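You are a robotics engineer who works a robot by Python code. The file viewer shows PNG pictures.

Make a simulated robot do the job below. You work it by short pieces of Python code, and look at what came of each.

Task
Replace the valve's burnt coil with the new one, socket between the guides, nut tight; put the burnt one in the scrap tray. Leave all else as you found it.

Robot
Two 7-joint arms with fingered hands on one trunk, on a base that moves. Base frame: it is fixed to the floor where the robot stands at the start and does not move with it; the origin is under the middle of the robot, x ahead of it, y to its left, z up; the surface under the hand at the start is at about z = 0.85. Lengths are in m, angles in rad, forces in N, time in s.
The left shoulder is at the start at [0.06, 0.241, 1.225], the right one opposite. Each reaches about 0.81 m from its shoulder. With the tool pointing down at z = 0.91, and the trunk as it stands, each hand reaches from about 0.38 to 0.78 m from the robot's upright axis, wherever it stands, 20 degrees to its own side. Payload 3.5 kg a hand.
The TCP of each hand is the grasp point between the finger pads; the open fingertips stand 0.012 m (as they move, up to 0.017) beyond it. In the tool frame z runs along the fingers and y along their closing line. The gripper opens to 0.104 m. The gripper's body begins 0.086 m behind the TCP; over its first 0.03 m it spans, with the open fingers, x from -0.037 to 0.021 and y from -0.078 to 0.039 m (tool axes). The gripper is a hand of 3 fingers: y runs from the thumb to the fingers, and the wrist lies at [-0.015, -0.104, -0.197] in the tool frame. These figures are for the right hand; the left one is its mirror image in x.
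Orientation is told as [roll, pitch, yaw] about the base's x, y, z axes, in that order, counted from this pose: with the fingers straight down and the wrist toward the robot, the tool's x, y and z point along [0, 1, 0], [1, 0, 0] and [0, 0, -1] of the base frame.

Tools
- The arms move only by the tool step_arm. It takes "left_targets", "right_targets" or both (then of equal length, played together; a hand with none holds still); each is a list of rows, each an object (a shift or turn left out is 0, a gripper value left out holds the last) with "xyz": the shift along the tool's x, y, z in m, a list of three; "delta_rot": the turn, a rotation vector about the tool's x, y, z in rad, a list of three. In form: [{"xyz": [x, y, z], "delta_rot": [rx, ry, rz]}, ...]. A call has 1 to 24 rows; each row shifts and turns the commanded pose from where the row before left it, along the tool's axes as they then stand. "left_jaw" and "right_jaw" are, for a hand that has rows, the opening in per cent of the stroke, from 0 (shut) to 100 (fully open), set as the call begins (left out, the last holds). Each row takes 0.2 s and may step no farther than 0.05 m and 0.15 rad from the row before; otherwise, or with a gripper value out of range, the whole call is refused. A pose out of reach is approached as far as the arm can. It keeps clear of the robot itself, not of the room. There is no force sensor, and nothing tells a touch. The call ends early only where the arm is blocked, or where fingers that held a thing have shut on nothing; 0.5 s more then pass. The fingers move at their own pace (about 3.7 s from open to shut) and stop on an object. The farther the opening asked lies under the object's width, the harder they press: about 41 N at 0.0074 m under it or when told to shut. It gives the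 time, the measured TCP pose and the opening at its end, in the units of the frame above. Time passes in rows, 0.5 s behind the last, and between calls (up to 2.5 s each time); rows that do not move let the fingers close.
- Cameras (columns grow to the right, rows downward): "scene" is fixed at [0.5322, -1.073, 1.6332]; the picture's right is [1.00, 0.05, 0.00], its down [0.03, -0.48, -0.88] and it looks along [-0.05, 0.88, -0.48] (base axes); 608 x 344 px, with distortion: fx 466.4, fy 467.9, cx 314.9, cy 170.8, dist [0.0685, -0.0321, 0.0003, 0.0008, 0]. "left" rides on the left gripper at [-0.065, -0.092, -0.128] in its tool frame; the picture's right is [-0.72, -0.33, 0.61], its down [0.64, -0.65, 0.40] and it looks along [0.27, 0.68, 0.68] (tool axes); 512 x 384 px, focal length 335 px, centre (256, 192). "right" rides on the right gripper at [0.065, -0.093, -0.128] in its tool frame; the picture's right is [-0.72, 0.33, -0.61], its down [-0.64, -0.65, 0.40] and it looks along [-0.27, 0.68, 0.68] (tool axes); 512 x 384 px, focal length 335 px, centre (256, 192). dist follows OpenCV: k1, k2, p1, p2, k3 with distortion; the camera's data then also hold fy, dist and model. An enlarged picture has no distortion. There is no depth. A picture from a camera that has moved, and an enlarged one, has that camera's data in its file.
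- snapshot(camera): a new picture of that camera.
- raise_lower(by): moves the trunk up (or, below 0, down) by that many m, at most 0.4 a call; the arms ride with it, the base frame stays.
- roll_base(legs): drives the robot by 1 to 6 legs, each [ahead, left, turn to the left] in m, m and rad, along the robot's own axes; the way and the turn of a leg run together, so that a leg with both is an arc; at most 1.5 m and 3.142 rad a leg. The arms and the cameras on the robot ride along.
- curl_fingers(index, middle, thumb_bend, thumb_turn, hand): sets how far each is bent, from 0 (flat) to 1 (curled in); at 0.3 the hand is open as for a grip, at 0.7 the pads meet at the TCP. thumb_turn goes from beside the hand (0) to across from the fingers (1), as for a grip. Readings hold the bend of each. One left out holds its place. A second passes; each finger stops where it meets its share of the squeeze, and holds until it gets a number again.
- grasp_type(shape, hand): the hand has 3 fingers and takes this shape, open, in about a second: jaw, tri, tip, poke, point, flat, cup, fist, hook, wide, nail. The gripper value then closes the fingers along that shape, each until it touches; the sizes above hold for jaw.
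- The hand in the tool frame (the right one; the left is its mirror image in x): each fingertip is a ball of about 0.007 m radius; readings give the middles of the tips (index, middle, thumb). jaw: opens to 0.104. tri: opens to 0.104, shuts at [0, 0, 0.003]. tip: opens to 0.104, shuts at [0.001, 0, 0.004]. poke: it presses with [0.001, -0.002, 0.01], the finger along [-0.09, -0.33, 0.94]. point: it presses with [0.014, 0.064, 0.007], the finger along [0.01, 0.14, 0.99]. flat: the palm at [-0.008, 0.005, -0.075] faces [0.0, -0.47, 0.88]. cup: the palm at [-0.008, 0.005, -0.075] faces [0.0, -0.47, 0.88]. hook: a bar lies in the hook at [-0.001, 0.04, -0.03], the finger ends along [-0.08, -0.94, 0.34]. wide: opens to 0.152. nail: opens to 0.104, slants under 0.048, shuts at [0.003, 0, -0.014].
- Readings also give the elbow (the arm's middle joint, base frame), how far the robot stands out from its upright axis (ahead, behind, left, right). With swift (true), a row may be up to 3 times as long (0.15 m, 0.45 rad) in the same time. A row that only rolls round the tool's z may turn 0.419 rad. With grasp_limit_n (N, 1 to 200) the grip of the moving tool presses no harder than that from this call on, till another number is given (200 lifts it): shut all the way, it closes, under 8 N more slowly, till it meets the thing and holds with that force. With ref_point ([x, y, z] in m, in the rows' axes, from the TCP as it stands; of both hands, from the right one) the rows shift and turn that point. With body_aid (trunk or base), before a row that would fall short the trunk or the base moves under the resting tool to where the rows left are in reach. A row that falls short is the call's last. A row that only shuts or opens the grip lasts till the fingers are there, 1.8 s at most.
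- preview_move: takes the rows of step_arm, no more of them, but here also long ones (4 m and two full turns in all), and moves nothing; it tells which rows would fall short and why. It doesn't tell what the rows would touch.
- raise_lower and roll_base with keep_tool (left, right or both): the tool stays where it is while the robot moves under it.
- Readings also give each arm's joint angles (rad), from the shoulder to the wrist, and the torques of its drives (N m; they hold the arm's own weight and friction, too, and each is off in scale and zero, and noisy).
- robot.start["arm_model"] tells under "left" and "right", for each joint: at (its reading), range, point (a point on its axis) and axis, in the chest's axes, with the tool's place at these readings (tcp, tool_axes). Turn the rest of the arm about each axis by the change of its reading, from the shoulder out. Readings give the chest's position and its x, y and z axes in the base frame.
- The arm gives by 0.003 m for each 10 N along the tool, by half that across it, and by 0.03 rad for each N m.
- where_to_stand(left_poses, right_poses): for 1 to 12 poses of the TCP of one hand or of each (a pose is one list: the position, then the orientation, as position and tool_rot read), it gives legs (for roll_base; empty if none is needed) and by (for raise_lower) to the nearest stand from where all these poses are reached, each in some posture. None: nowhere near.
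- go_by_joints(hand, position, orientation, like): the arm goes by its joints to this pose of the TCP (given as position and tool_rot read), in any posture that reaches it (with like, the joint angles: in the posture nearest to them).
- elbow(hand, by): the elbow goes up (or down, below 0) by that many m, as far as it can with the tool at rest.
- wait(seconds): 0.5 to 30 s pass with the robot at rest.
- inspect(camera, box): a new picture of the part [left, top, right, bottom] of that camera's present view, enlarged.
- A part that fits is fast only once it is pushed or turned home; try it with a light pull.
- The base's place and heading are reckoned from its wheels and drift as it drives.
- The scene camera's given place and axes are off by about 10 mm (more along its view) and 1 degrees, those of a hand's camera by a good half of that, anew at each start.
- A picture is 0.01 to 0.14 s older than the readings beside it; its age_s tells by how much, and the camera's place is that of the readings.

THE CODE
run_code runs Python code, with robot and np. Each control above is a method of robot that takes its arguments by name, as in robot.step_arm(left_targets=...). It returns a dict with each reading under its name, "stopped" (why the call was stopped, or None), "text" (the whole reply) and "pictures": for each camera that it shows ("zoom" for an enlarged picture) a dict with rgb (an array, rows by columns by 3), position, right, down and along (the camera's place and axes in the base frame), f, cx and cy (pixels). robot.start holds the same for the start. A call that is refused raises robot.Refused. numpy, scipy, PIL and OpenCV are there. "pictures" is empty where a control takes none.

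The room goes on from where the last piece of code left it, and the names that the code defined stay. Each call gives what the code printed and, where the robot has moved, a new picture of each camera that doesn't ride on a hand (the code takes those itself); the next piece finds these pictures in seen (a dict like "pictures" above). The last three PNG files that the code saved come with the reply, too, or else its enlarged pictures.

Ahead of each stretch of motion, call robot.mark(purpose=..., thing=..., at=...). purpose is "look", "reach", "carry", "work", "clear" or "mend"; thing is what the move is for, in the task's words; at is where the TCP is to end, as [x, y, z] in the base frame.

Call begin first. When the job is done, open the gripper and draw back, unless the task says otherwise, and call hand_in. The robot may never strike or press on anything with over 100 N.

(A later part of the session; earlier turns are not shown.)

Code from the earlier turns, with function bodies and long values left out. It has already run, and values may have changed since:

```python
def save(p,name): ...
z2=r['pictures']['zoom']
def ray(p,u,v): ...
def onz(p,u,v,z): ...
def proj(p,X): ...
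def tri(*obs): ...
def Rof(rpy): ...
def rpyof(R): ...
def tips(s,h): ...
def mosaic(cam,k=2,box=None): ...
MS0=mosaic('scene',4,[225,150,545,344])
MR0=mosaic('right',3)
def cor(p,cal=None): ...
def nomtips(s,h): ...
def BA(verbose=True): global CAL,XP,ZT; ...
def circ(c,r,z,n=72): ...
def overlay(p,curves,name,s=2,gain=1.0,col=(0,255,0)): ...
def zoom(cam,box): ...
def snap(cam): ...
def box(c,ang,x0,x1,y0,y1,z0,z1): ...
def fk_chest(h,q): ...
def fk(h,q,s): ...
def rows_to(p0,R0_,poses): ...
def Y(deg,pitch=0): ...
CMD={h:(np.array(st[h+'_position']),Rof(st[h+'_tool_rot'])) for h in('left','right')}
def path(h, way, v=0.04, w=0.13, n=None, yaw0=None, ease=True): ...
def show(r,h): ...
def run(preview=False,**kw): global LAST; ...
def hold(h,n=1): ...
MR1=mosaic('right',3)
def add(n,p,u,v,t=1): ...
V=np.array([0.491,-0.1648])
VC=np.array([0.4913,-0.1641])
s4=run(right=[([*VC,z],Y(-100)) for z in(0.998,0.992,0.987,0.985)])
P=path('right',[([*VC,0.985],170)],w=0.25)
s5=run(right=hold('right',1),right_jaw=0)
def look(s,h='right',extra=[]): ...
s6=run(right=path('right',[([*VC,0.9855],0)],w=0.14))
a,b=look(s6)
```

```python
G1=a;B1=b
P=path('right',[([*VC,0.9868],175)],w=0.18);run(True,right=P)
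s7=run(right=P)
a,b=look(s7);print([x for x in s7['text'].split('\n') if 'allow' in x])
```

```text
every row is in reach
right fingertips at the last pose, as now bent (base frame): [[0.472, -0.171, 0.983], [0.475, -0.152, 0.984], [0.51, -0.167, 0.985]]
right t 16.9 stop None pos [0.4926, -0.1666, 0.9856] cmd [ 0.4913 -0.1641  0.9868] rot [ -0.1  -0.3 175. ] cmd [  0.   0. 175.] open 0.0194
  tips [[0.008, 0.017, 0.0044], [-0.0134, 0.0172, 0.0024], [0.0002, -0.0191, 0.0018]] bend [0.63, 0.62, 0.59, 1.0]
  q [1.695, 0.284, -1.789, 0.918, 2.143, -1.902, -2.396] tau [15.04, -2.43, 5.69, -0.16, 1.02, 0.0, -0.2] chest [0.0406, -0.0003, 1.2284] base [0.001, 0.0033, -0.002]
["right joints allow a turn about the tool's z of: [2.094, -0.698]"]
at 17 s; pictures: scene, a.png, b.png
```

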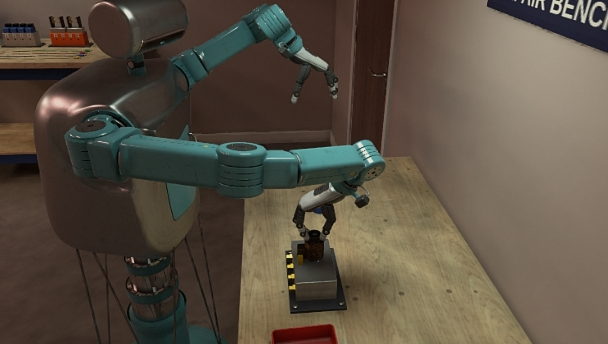

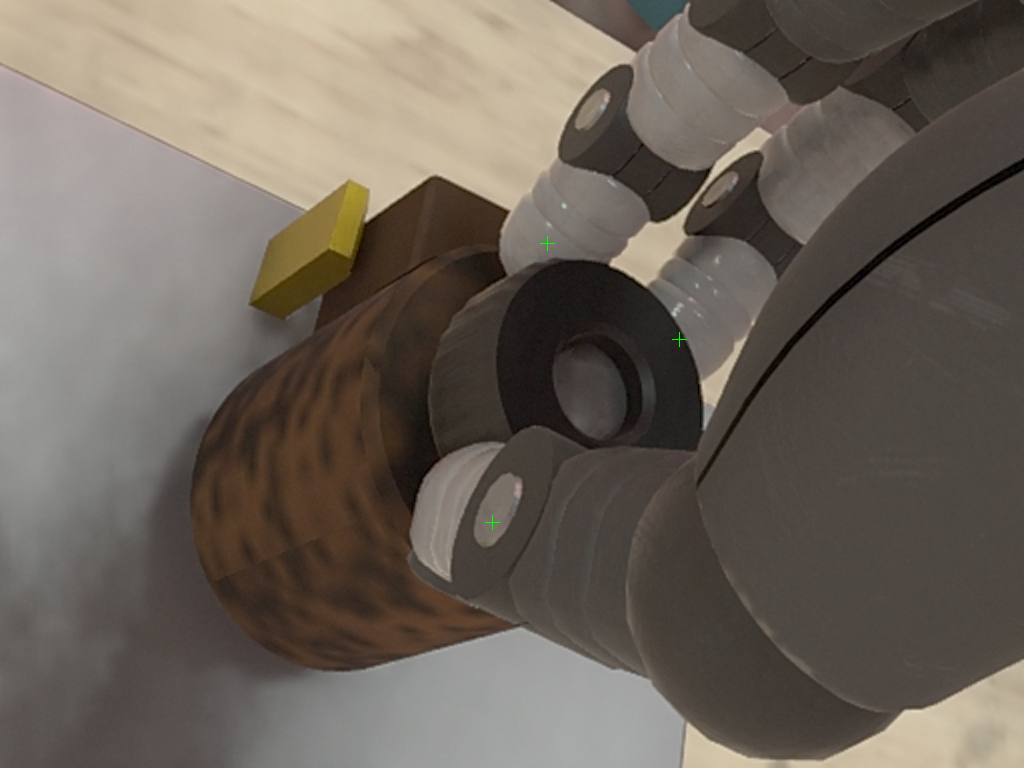

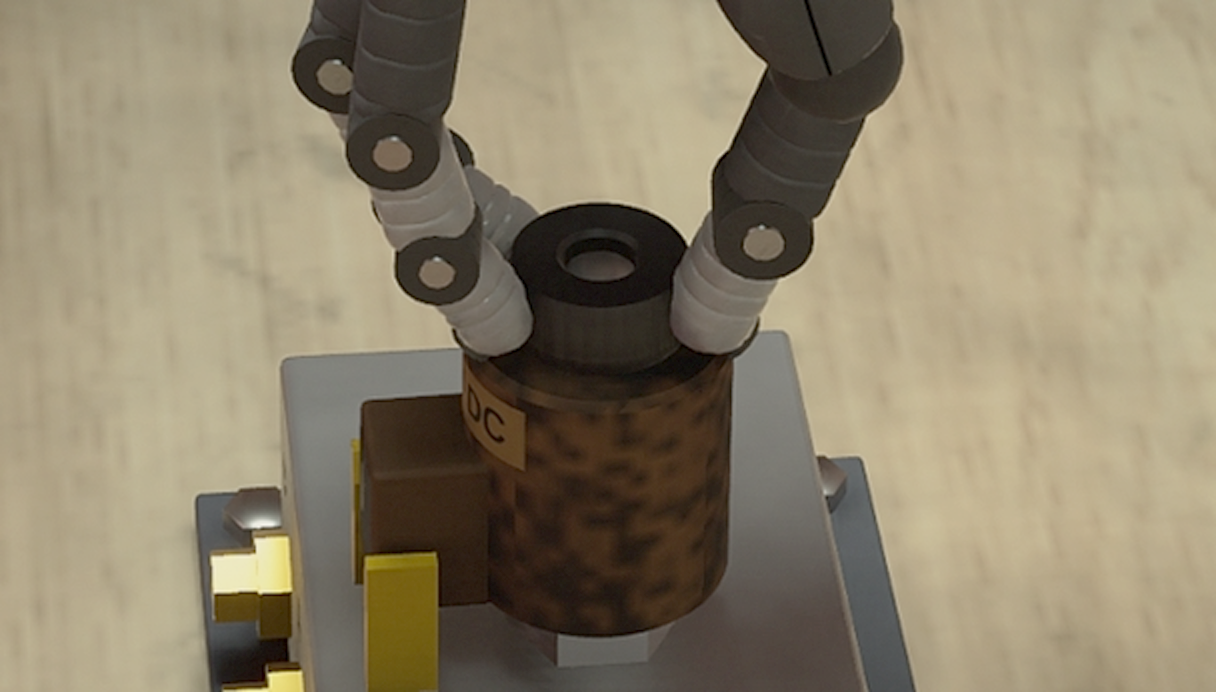

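```python
G2=a;B2=b
print(onz(cor(G1),579/2,369/2,0.9877),onz(cor(G2),600/2,388/2,0.9884))
s8=run(right=[([*VC,0.9895],Y(175))])
a,b=look(s8)
```

```text
[ 0.4909 -0.1646  0.9877] [ 0.4929 -0.1634  0.9884]
right t 17.4 stop None pos [0.4926, -0.1667, 0.9861] cmd [ 0.4913 -0.1641  0.9895] rot [  0.   -0.3 175. ] cmd [  0.   0. 175.] open 0.0191
  tips [[0.008, 0.017, 0.0044], [-0.0134, 0.0172, 0.0024], [0.0002, -0.0191, 0.0018]] bend [0.63, 0.62, 0.59, 1.0]
  q [1.695, 0.284, -1.787, 0.922, 2.142, -1.902, -2.393] tau [17.13, -1.87, 6.52, -0.42, 1.3, -0.47, -0.14] chest [0.041, -0.0004, 1.2282] base [0.001, 0.0033, -0.002]
at 17 s; pictures: scene, a.png, b.png
```

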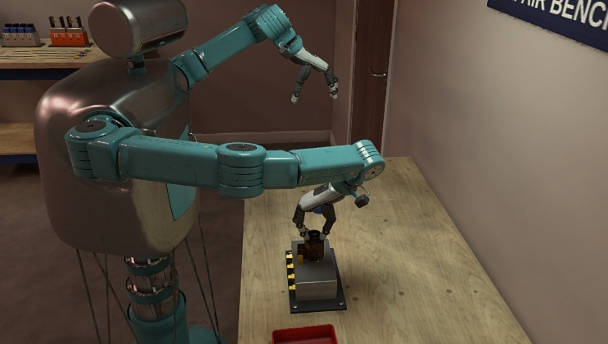

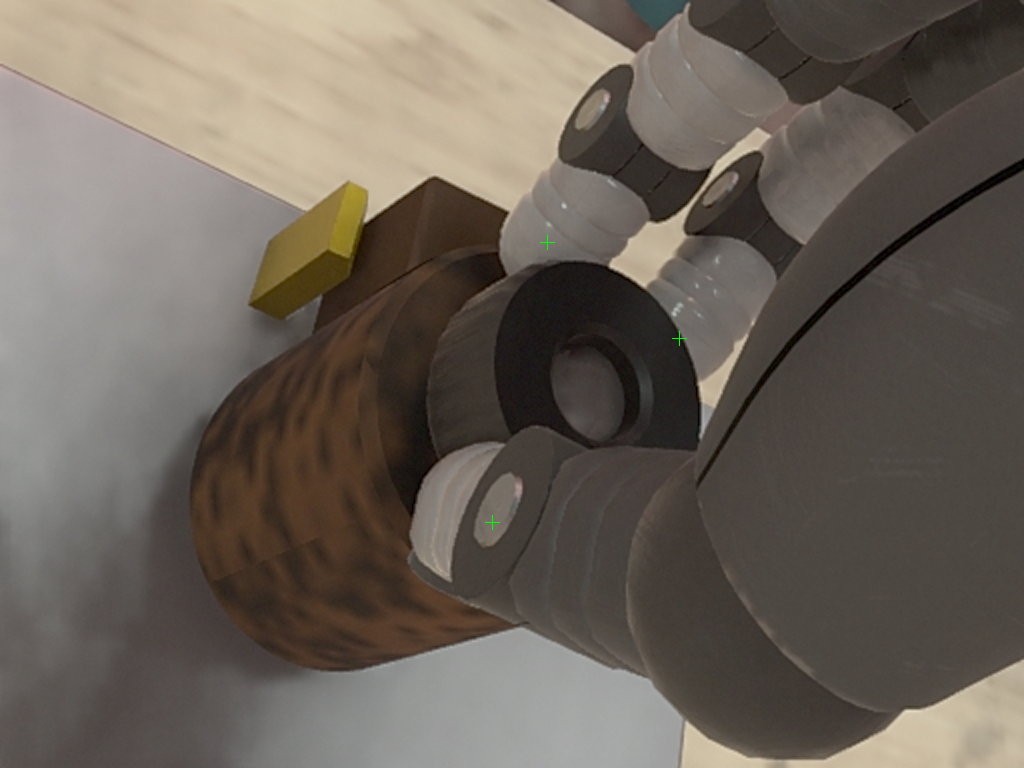

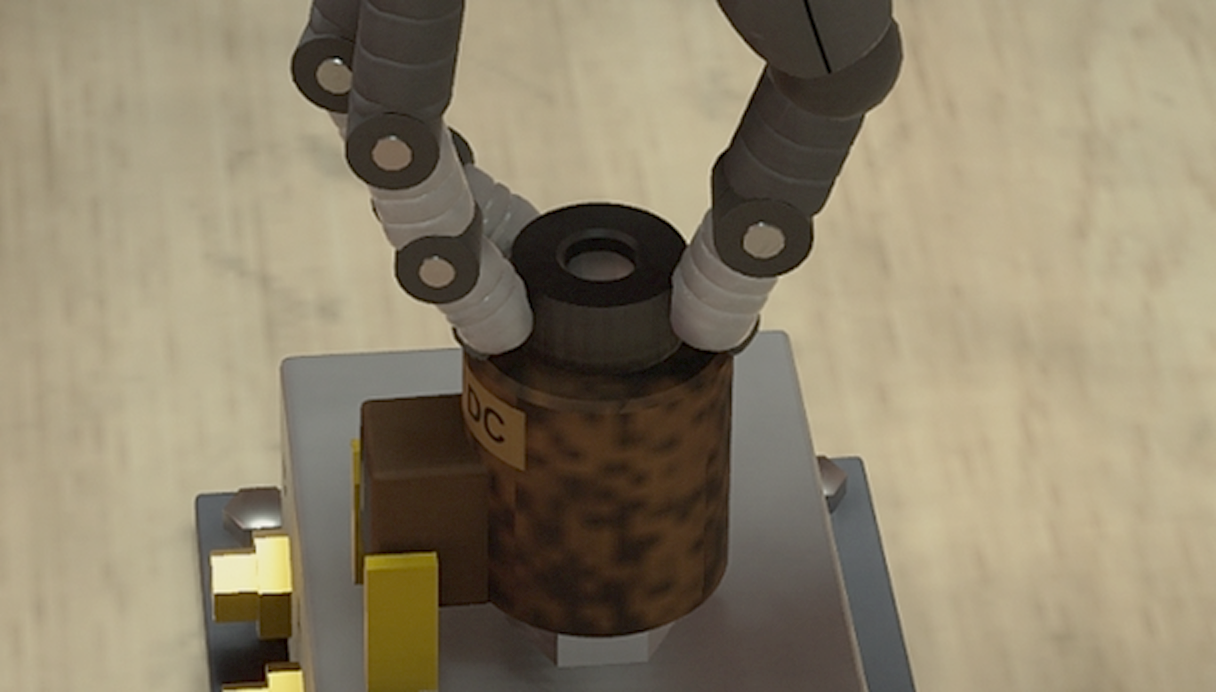

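```python
robot.mark(purpose='work',thing='nut',at=[0.491,-0.1646,0.9862])
P=hold('right')+path('right',[([*VC,0.9862],-100)],w=0.25);print(len(P));run(True,right=P)
s9=run(right=P,right_jaw=55)
a,b=look(s9)
```

```text
22
every row is in reach
right fingertips at the last pose, as now bent (base frame): [[0.496, -0.183, 0.982], [0.475, -0.18, 0.983], [0.495, -0.146, 0.984]]
right t 23.4 stop None pos [0.4908, -0.1667, 0.9853] cmd [ 0.4913 -0.1641  0.9862] rot [   0.1   -0.2 -100.1] cmd [   0.    0. -100.] open 0.0562
  tips [[0.0061, 0.0353, 0.0036], [-0.0109, 0.0356, 0.004], [-0.0001, -0.0374, 0.0016]] bend [0.48, 0.48, 0.5, 1.0]
  q [1.897, 0.222, -2.04, 1.443, 1.682, -1.819, 2.876] tau [13.27, -0.61, 4.71, -1.89, -0.17, -0.53, 0.02] chest [0.0405, 0.0002, 1.2284] base [0.001, 0.0033, -0.002]
at 23 s; pictures: scene, a.png, b.png
```

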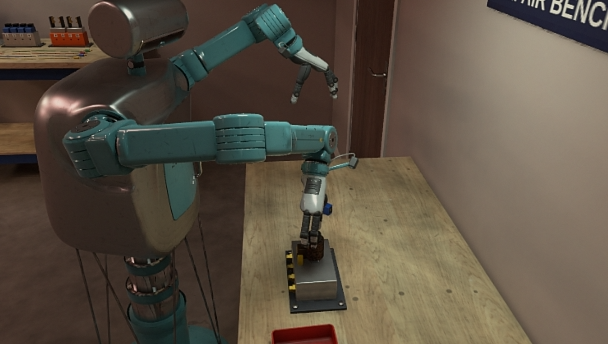

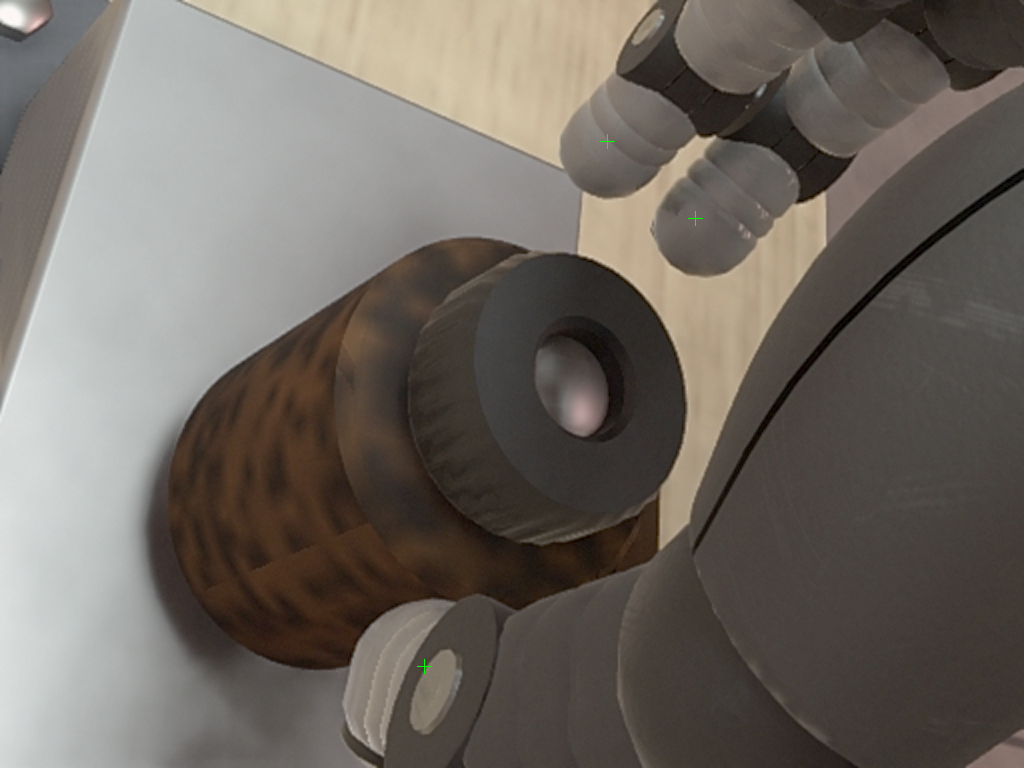

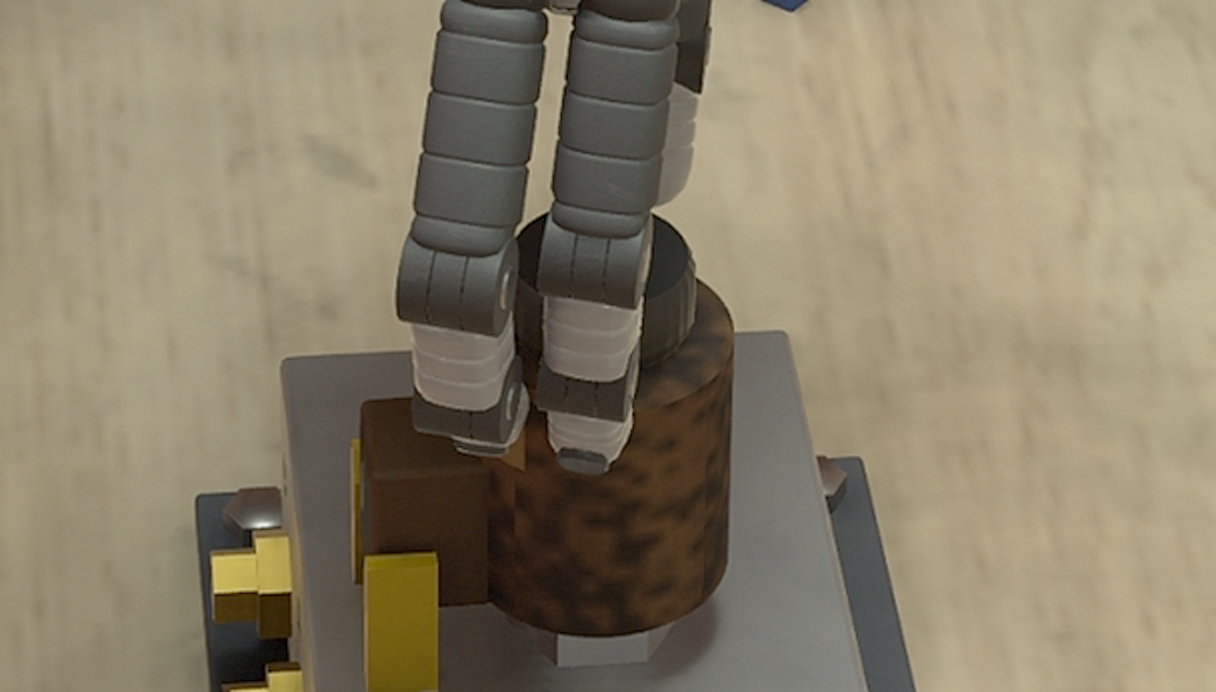

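```python
P=hold('right')+path('right',[([*VC,0.9875],130),([*VC,0.9905],175)],n=23,w=0.25)
s10=run(right=P,right_jaw=0)
a,b=look(s10)
```

```text
right t 29.8 stop None pos [0.4911, -0.1656, 0.9872] cmd [ 0.4913 -0.1641  0.9905] rot [ -0.1  -0.2 174.8] cmd [  0.   0. 175.] open 0.0183
  tips [[0.0066, 0.0185, 0.004], [-0.0122, 0.0165, 0.004], [0.0011, -0.0195, 0.0039]] bend [0.62, 0.63, 0.59, 1.0]
  q [1.707, 0.286, -1.805, 0.932, 2.161, -1.892, -2.386] tau [18.72, 0.39, 5.95, -1.43, 0.33, -1.02, 0.06] chest [0.0399, 0.0001, 1.2288] base [0.001, 0.0033, -0.002]
at 30 s; pictures: scene, a.png, b.png
```

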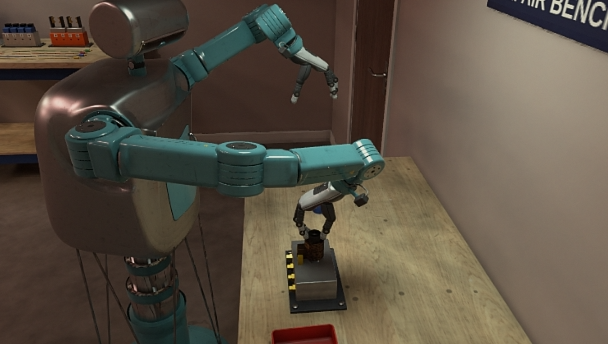

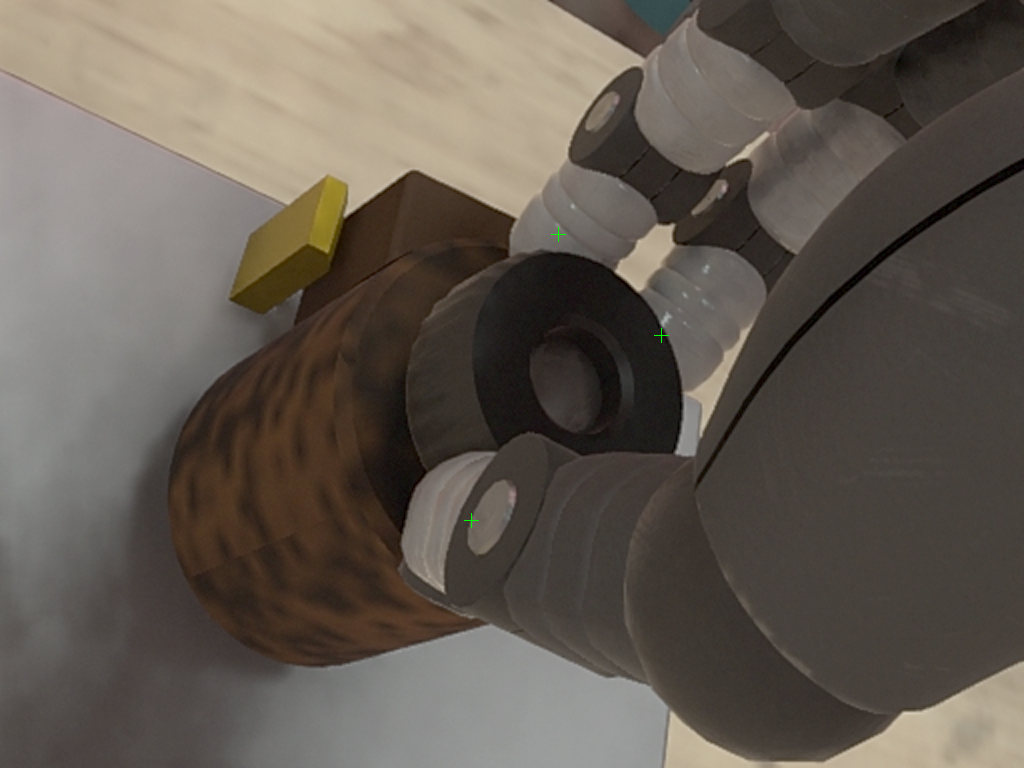

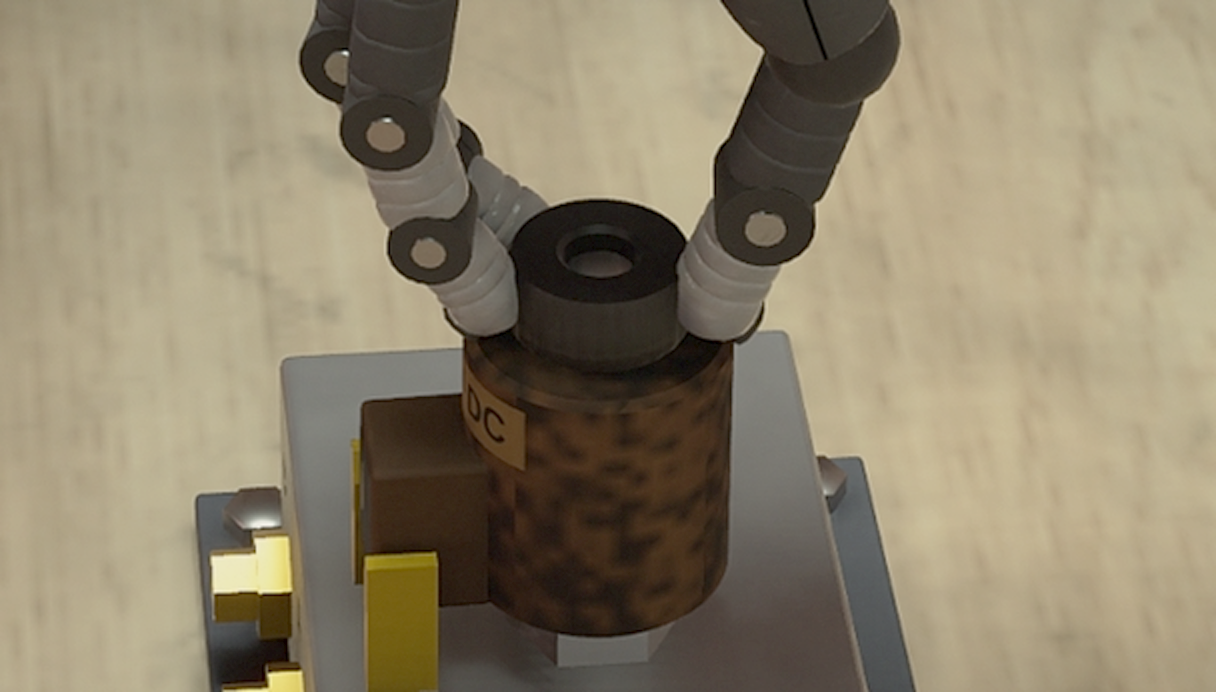

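```python
G3=a;B3=b
def nut_top(p,zguess=0.988):
    # height of the nut from its far rim against the bench
    q=cor(p);g=p['rgb'].astype(float).mean(2)
    X=np.array([V[0],V[1]+0.0148,zguess]);u,v=proj(q,X)[0];u=int(round(u));v0=int(v)-22
    col=g[v0:v0+32,u-4:u+5].mean(1);d=np.maximum(-np.diff(col),0);i=d.argmax();w=d[i-2:i+3]
    ve=v0+0.5+(w*np.arange(i-2,i+3)).sum()/w.sum()
    dv=proj(q,X+[0,0,0.001])[0][1]-v
    return round(zguess+(ve-v)/dv*0.001,5)
print([nut_top(p) for p in(z2,B1,B2,B3)])
def rewind(z,yaw=-100):
    return run(right=hold('right')+path('right',[([*VC,z],yaw)],w=0.25),right_jaw=55)
s11=rewind(0.987)
assert s11['stopped'] is None and np.linalg.norm(np.array(s11['right_position'][:2])-V)<0.003
P=hold('right')+path('right',[([*VC,0.988],130),([*VC,0.991],175)],n=23,w=0.25)
s12=run(right=P,right_jaw=0)
a,b=look(s12);print(nut_top(b))
```

```text
[np.float64(0.98768), np.float64(0.98782), np.float64(0.98828), np.float64(0.98909)]
right t 35.8 stop None pos [0.4923, -0.1631, 0.9864] cmd [ 0.4913 -0.1641  0.987 ] rot [   0.3    0.  -100. ] cmd [   0.    0. -100.] open 0.0573
  tips [[0.0052, 0.0358, 0.0033], [-0.011, 0.0362, 0.0044], [-0.0001, -0.0372, 0.0027]] bend [0.48, 0.48, 0.5, 1.0]
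  q [1.888, 0.229, -2.023, 1.447, 1.665, -1.827, 2.88] tau [13.38, -0.51, 4.82, -1.84, -0.13, -0.55, 0.05] chest [0.0391, 0.0003, 1.2274] base [0.001, 0.0033, -0.002]
right t 42.6 stop None pos [0.4899, -0.1636, 0.9874] cmd [ 0.4913 -0.1641  0.991 ] rot [  0.1  -0.4 175.2] cmd [  0.   0. 175.] open 0.0172
  tips [[0.0078, 0.0172, 0.004], [-0.0101, 0.0174, 0.004], [-0.0005, -0.0212, 0.0019]] bend [0.62, 0.62, 0.58, 1.0]
  q [1.707, 0.279, -1.813, 0.923, 2.164, -1.894, -2.398] tau [17.75, -0.64, 5.8, -2.13, 0.28, -0.48, -0.04] chest [0.0391, 0.0002, 1.2274] base [0.001, 0.0033, -0.002]
0.98982
at 43 s; pictures: scene, a.png, b.png
```

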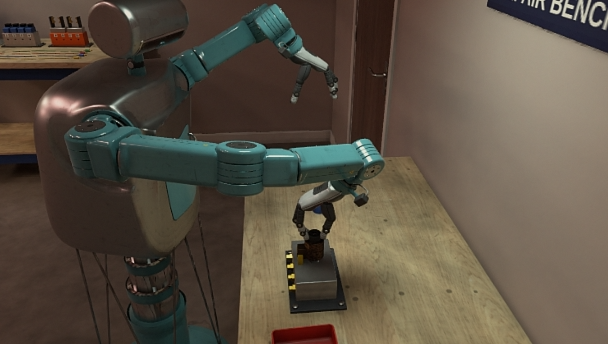

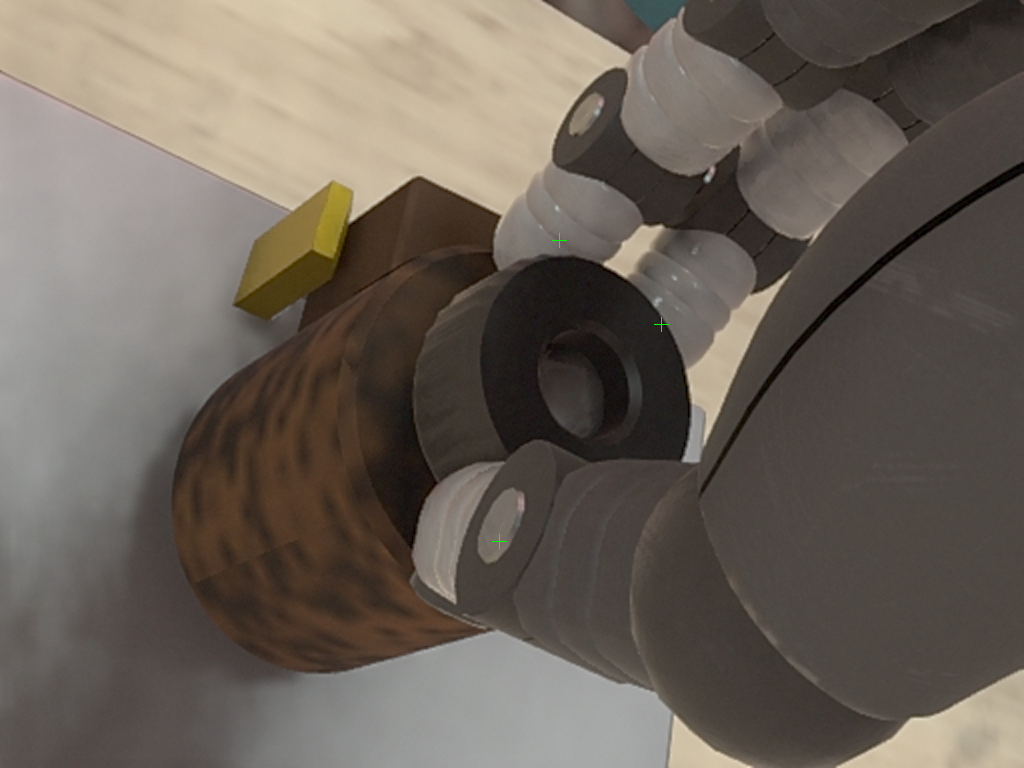

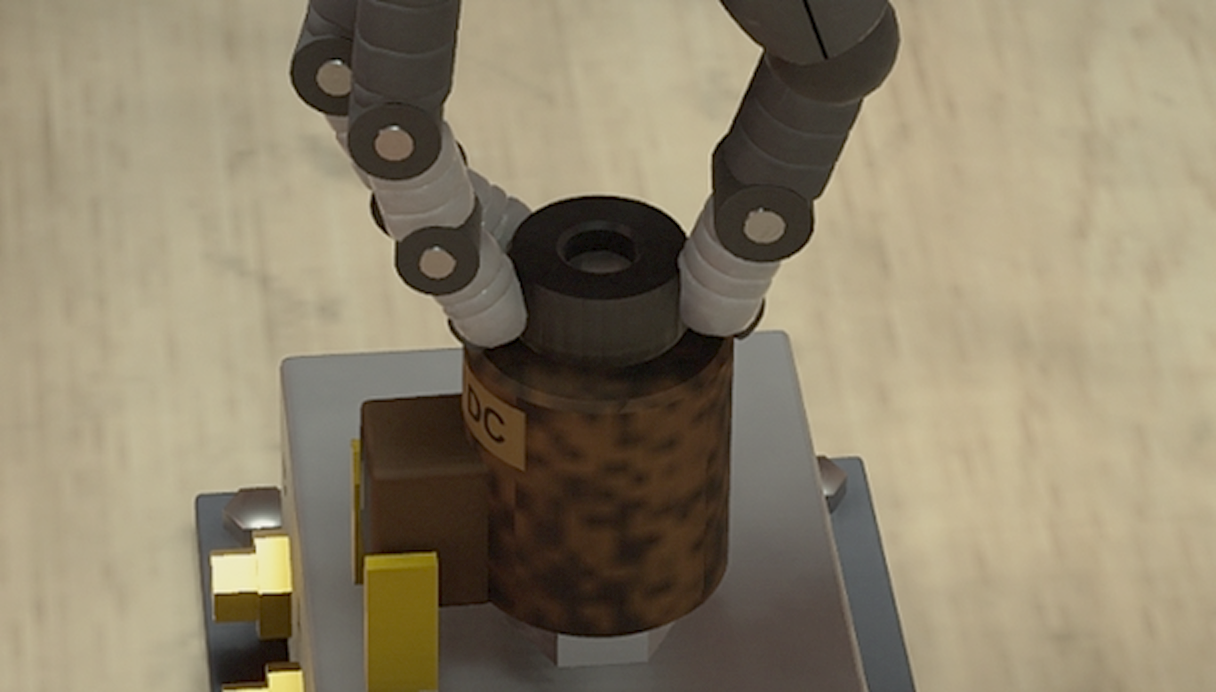

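```python
NT=[0.98768,0.98828,0.98909,0.98982]
def stroke():
    global a,b
    z=NT[-1]-0.0021
    s=rewind(z)
    assert s['stopped'] is None and np.linalg.norm(np.array(s['right_position'][:2])-V)<0.0035
    P=hold('right')+path('right',[([*VC,z+0.001],130),([*VC,z+0.004],175)],n=23,w=0.25)
    s=run(right=P,right_jaw=0)
    a,b=look(s);NT.append(nut_top(b,NT[-1]));print(NT)
    return s
s13=stroke()
```

```text
right t 48.7 stop None pos [0.4911, -0.1641, 0.9863] cmd [ 0.4913 -0.1641  0.9877] rot [   0.2    0.  -100. ] cmd [   0.    0. -100.] open 0.0572
  tips [[0.0061, 0.0351, 0.0046], [-0.0115, 0.0358, 0.004], [-0.0001, -0.0373, 0.0029]] bend [0.48, 0.48, 0.48, 1.0]
  q [1.918, 0.216, -2.063, 1.449, 1.7, -1.798, 2.875] tau [13.29, -0.1, 4.4, -1.43, -0.26, -0.44, -0.07] chest [0.0397, 0.0, 1.2269] base [0.001, 0.0033, -0.002]
right t 55.6 stop None pos [0.4902, -0.1652, 0.9874] cmd [ 0.4913 -0.1641  0.9917] rot [ -0.2  -0.3 174.8] cmd [  0.   0. 175.] open 0.0198
  tips [[0.0066, 0.0185, 0.0043], [-0.0096, 0.0174, 0.0028], [-0.0013, -0.0187, 0.0034]] bend [0.61, 0.62, 0.62, 1.0]
  q [1.702, 0.284, -1.796, 0.925, 2.154, -1.897, -2.389] tau [18.15, -0.17, 5.23, -1.19, 0.57, -1.53, 0.22] chest [0.0411, -0.0006, 1.2274] base [0.0011, 0.0033, -0.002]
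[0.98768, 0.98828, 0.98909, 0.98982, np.float64(0.99064)]
at 56 s; pictures: scene, a.png, b.png
```

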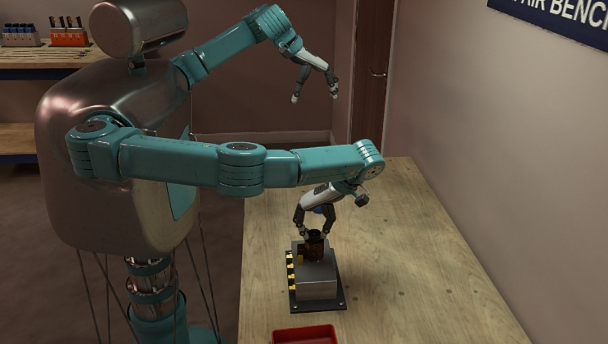

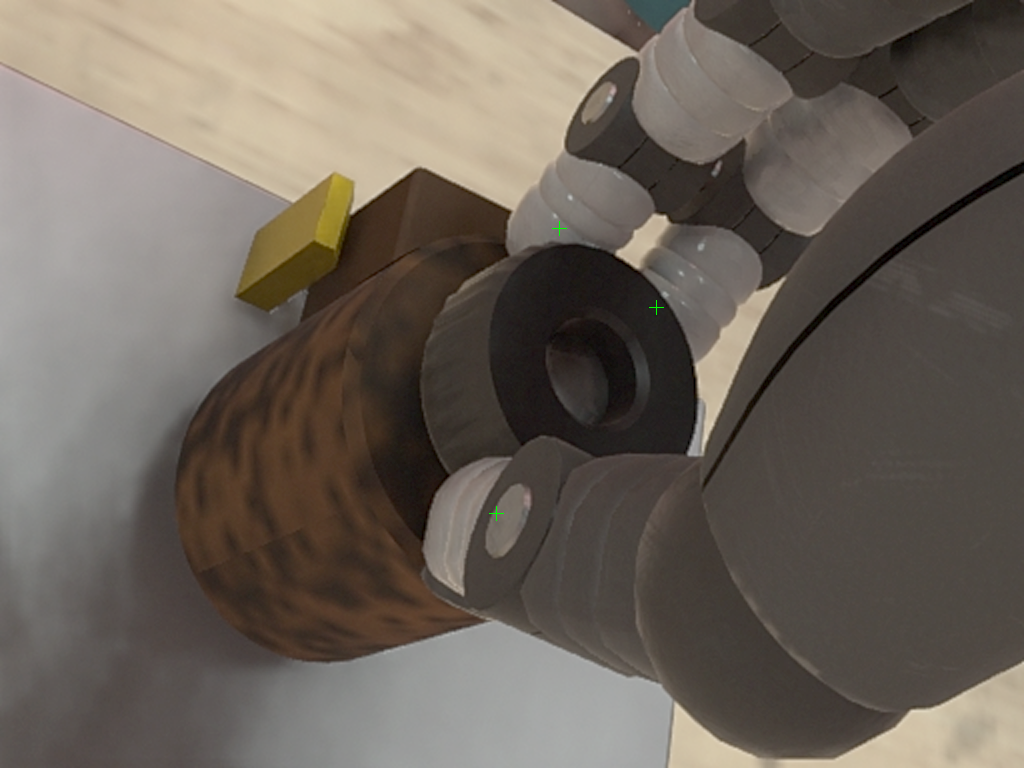

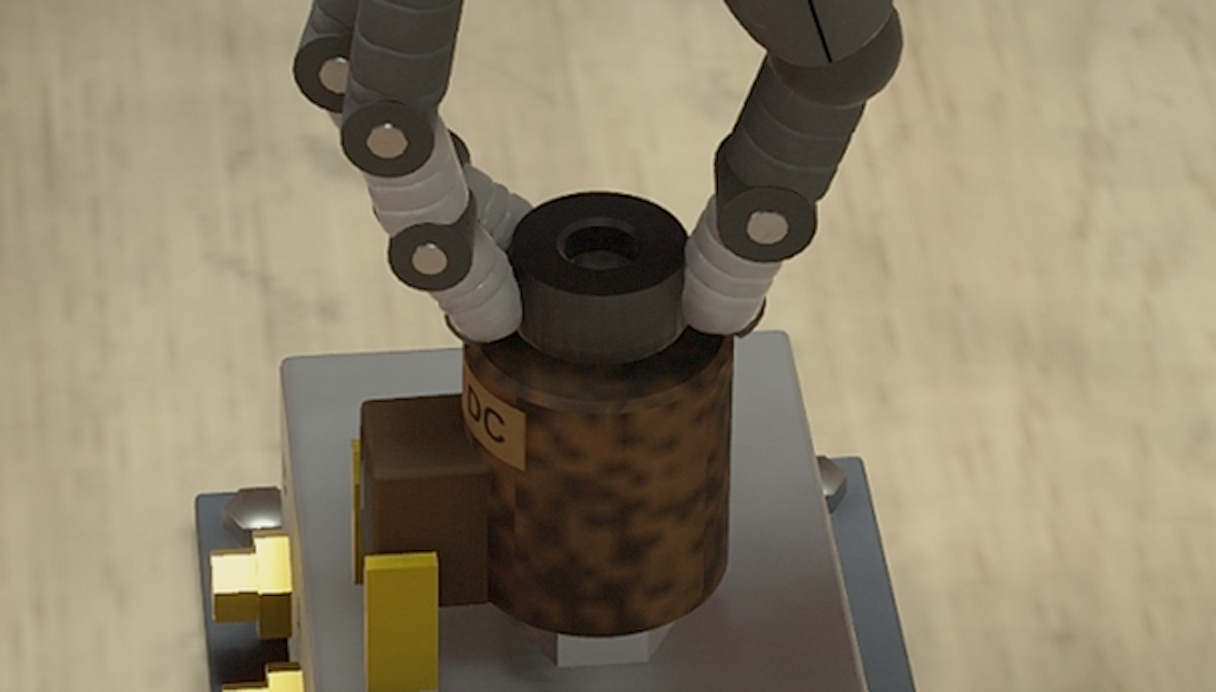

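```python
s14=stroke()
```

```text
right t 61.5 stop None pos [0.4907, -0.1648, 0.9852] cmd [ 0.4913 -0.1641  0.9885] rot [   0.2   -0.1 -100.3] cmd [   0.    0. -100.] open 0.0574
  tips [[0.0051, 0.0346, 0.0037], [-0.0114, 0.0362, 0.0045], [0.0007, -0.037, 0.0036]] bend [0.48, 0.48, 0.48, 1.0]
  q [1.904, 0.227, -2.035, 1.454, 1.682, -1.82, 2.883] tau [13.17, -0.67, 4.82, -1.77, -0.15, -0.6, 0.04] chest [0.0408, -0.0004, 1.2259] base [0.001, 0.0033, -0.002]
right t 68.0 stop None pos [0.4908, -0.1637, 0.9878] cmd [ 0.4913 -0.1641  0.9925] rot [  0.   -0.2 175.3] cmd [  0.   0. 175.] open 0.0167
  tips [[0.0076, 0.0179, 0.0044], [-0.01, 0.0166, 0.0043], [0.0, -0.02, 0.0032]] bend [0.61, 0.63, 0.62, 1.0]
  q [1.707, 0.278, -1.806, 0.922, 2.161, -1.897, -2.395] tau [17.93, 0.71, 5.16, -2.1, -0.07, -1.48, 0.2] chest [0.0415, 0.0003, 1.2265] base [0.001, 0.0033, -0.002]
[0.98768, 0.98828, 0.98909, 0.98982, np.float64(0.99064), np.float64(0.99139)]
at 68 s; pictures: scene, a.png, b.png
```

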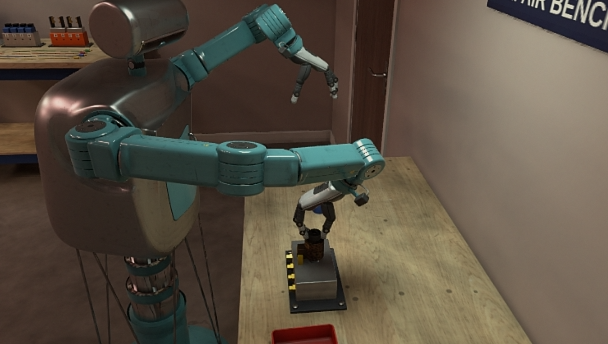

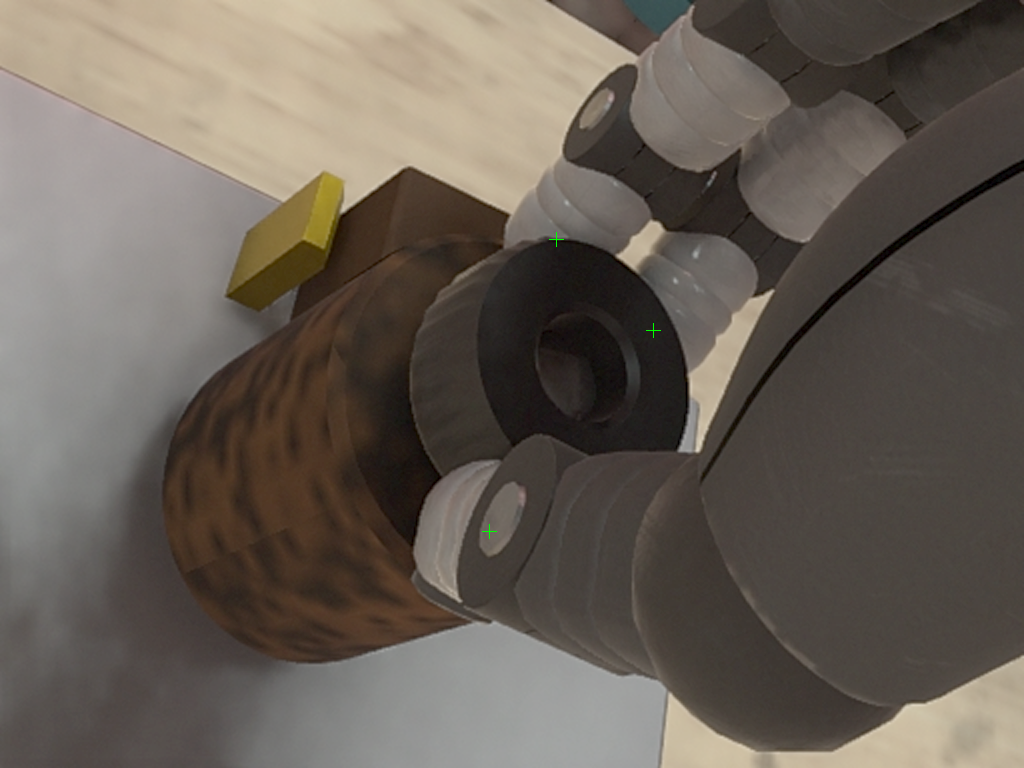

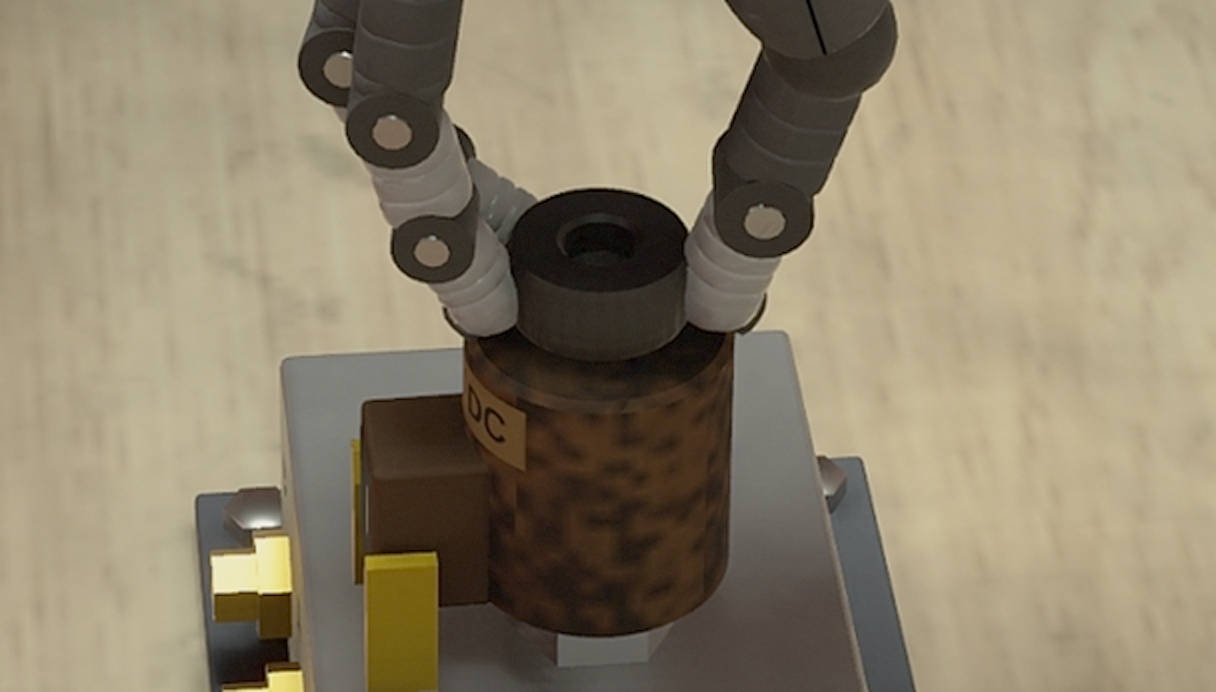

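```python
CMD['right']=(CMD['right'][0]-[0,0,0.0016],CMD['right'][1])
s15=stroke()
```

```text
right t 74.0 stop None pos [0.4917, -0.1653, 0.988] cmd [ 0.4913 -0.1641  0.9893] rot [   0.2   -0.1 -100.3] cmd [   0.    0. -100.] open 0.0567
  tips [[0.0062, 0.0349, 0.0043], [-0.0113, 0.0359, 0.0047], [0.0006, -0.036, 0.0025]] bend [0.48, 0.48, 0.5, 1.0]
  q [1.936, 0.209, -2.086, 1.447, 1.721, -1.784, 2.871] tau [13.17, -0.53, 4.3, -2.0, -0.15, -0.59, -0.08] chest [0.041, -0.0002, 1.2268] base [0.001, 0.0033, -0.002]
right t 80.6 stop None pos [0.491, -0.1657, 0.9915] cmd [ 0.4913 -0.1641  0.9933] rot [ -0.1   0.3 175. ] cmd [  0.   0. 175.] open 0.0178
  tips [[0.0064, 0.0175, 0.0047], [-0.0112, 0.0164, 0.0043], [0.0003, -0.0198, 0.0015]] bend [0.62, 0.62, 0.58, 1.0]
  q [1.721, 0.288, -1.813, 0.939, 2.168, -1.888, -2.388] tau [15.21, -0.61, 4.92, -1.63, 0.18, -0.03, 0.04] chest [0.04, -0.0005, 1.2267] base [0.001, 0.0033, -0.002]
[0.98768, 0.98828, 0.98909, 0.98982, np.float64(0.99064), np.float64(0.99139), np.float64(0.99543)]
at 81 s; pictures: scene, a.png, b.png
```

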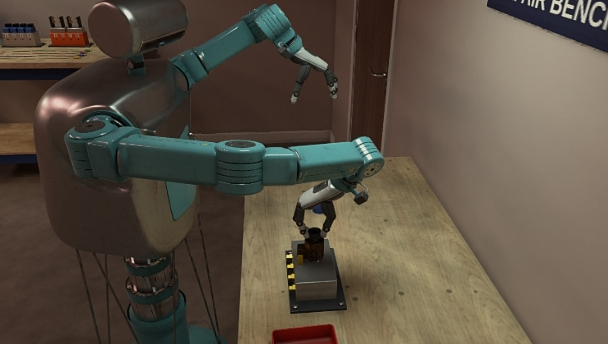

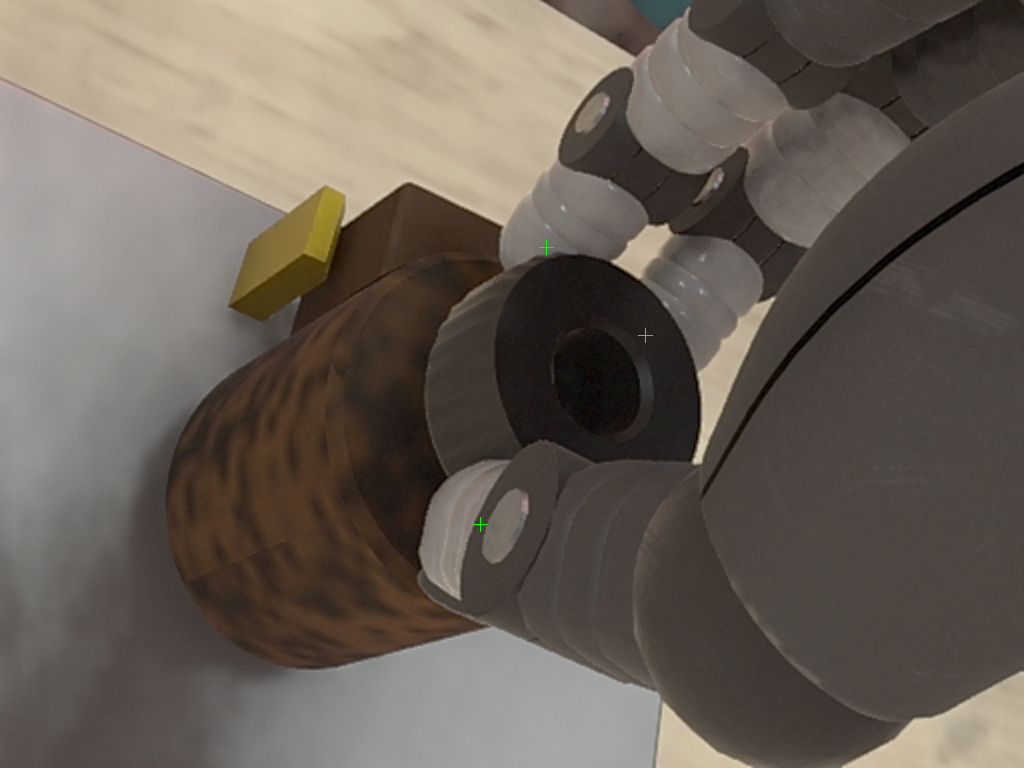

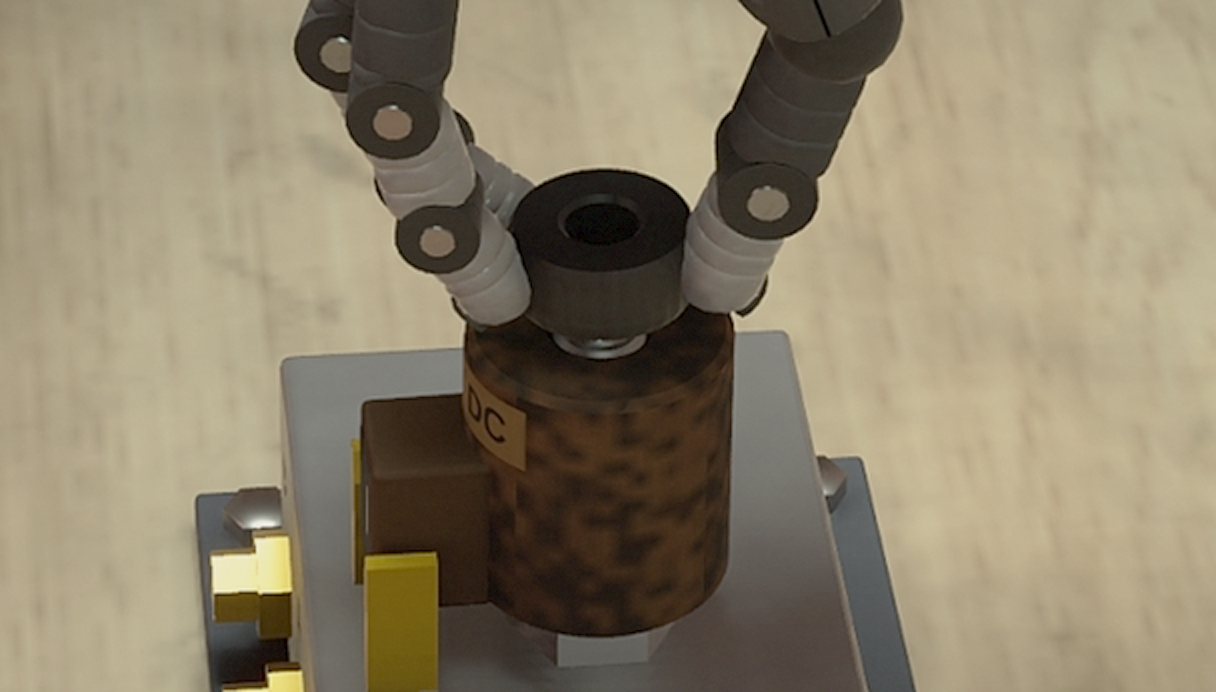

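```python
GFREE=a
add('t1',MR1,488,381,0);add('t1',MS0,430,692,0);add('t1',MR0,387,782,0)
add('t2',MR1,768,508,0);add('t2',MS0,192,716,0);add('t2',MR0,213,1124,0)
add('t3',MR1,554,106,0);add('t3',MR0,702,921,0)
BA()
t4=onz(cor(MR1),776,249,XP['t1'][2]);print(t4)
TC=(XP['t1']+XP['t2']+XP['t3']+t4)/4;print('tray',TC)
NP=np.array([0.497,-0.310])
def chain(h,*segs):
    # segs: (way, kwargs); joins several stretches into one list of rows
    keep=CMD[h];out=[];y=None
    for way,kw in segs:
        if y is not None: kw=dict(kw,yaw0=y)
        P=path(h,way,**kw);out+=P;CMD[h]=P[-1];y=way[-1][1] if np.isscalar(way[-1][1]) else way[-1][1][2]
    CMD[h]=keep;return out
P=chain('right',([([*VC,1.006],175)],dict(n=2,ease=False)),
 ([([VC[0],VC[1]-0.02,1.018],175),([0.495,-0.27,0.995],175),([*NP,0.94],175),([*NP,0.885],175)],dict(v=0.032)),
 ([([*NP,0.868],175)],dict(n=2,ease=False)),([([*NP,0.861],175)],dict(n=2,ease=False)))
print(np.array([p for p,_ in P]));run(True,right=P)
```

```text
cost 44.82860683879973 214 max 15.480223576655042
{'scene': array([ 0.0027, -0.0104,  0.0069,  0.0068,  0.0039, -0.012 ]), 'left': array([-0.0004, -0.0036,  0.0043,  0.008 ,  0.0023, -0.0114]), 'right': array([ 0.005 , -0.0004,  0.0031, -0.0028,  0.0012,  0.0001])} 0.8494150416445808
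[0.0019 0.0021 0.0031 0.0019 0.0017 0.0021 0.001  0.0009 0.0011 0.002
 0.0026 0.0014 0.0009 0.0008 0.0013 0.0033 0.0026 0.0029 0.0017]
pnr [ 0.572  -0.2625  0.8561] [0.0004 0.0005 0.0016]
pnl [ 0.4452 -0.2839  0.857 ] [0.0007 0.0006 0.0021]
bnr [ 0.5471 -0.2361  0.9102] [0.0004 0.0004 0.0013]
pfr [ 0.5355 -0.0467  0.8565] [0.0008 0.0007 0.0021]
bfr [ 0.5205 -0.0807  0.9118] [0.0008 0.0007 0.0018]
bnl [ 0.455  -0.2515  0.9117] [0.0008 0.0008 0.0014]
nut [ 0.4904 -0.1642  0.9878] [0.0007 0.0007 0.0011]
s1 [0.528  0.1344 0.8807] [0.0008 0.0008 0.002 ]
s2 [0.5172 0.1169 0.8806] [0.0007 0.0007 0.002 ]
t1 [ 0.5394 -0.3459  0.8879] [0.0007 0.0011 0.0014]
t2 [ 0.4137 -0.3681  0.8873] [0.0009 0.0009 0.0012]
t3 [ 0.5734 -0.5052  0.8882] [0.001  0.0015 0.0016]
[-0.7916 -1.1488 -0.7212 -0.7874  1.3913  0.5823  0.3582  0.3906 -0.7365
 -0.2128 -1.2323 -0.3797 -0.2652  0.4592  0.1434 -0.0688  0.3556 -0.7617
  0.1897  0.3363]
[ 0.4508 -0.5329  0.8879]
tray [ 0.4943 -0.438   0.8878]
[[ 0.4913 -0.1641  0.9996]
 [ 0.4913 -0.1641  1.006 ]
 [ 0.4913 -0.1752  1.0148]
 [ 0.4916 -0.2011  1.0168]
 [ 0.4929 -0.2318  1.0102]
 [ 0.4946 -0.2613  0.9994]
 [ 0.4958 -0.2871  0.9818]
 [ 0.4968 -0.3057  0.9566]
 [ 0.497  -0.31    0.9259]
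 [ 0.497  -0.31    0.8992]
 [ 0.497  -0.31    0.885 ]
 [ 0.497  -0.31    0.8765]
 [ 0.497  -0.31    0.868 ]
 [ 0.497  -0.31    0.8645]
 [ 0.497  -0.31    0.861 ]]
every row is in reach
right fingertips at the last pose, as now bent (base frame): [[0.479, -0.317, 0.856], [0.481, -0.299, 0.856], [0.517, -0.313, 0.858]]
at 81 s; pictures: scene
```

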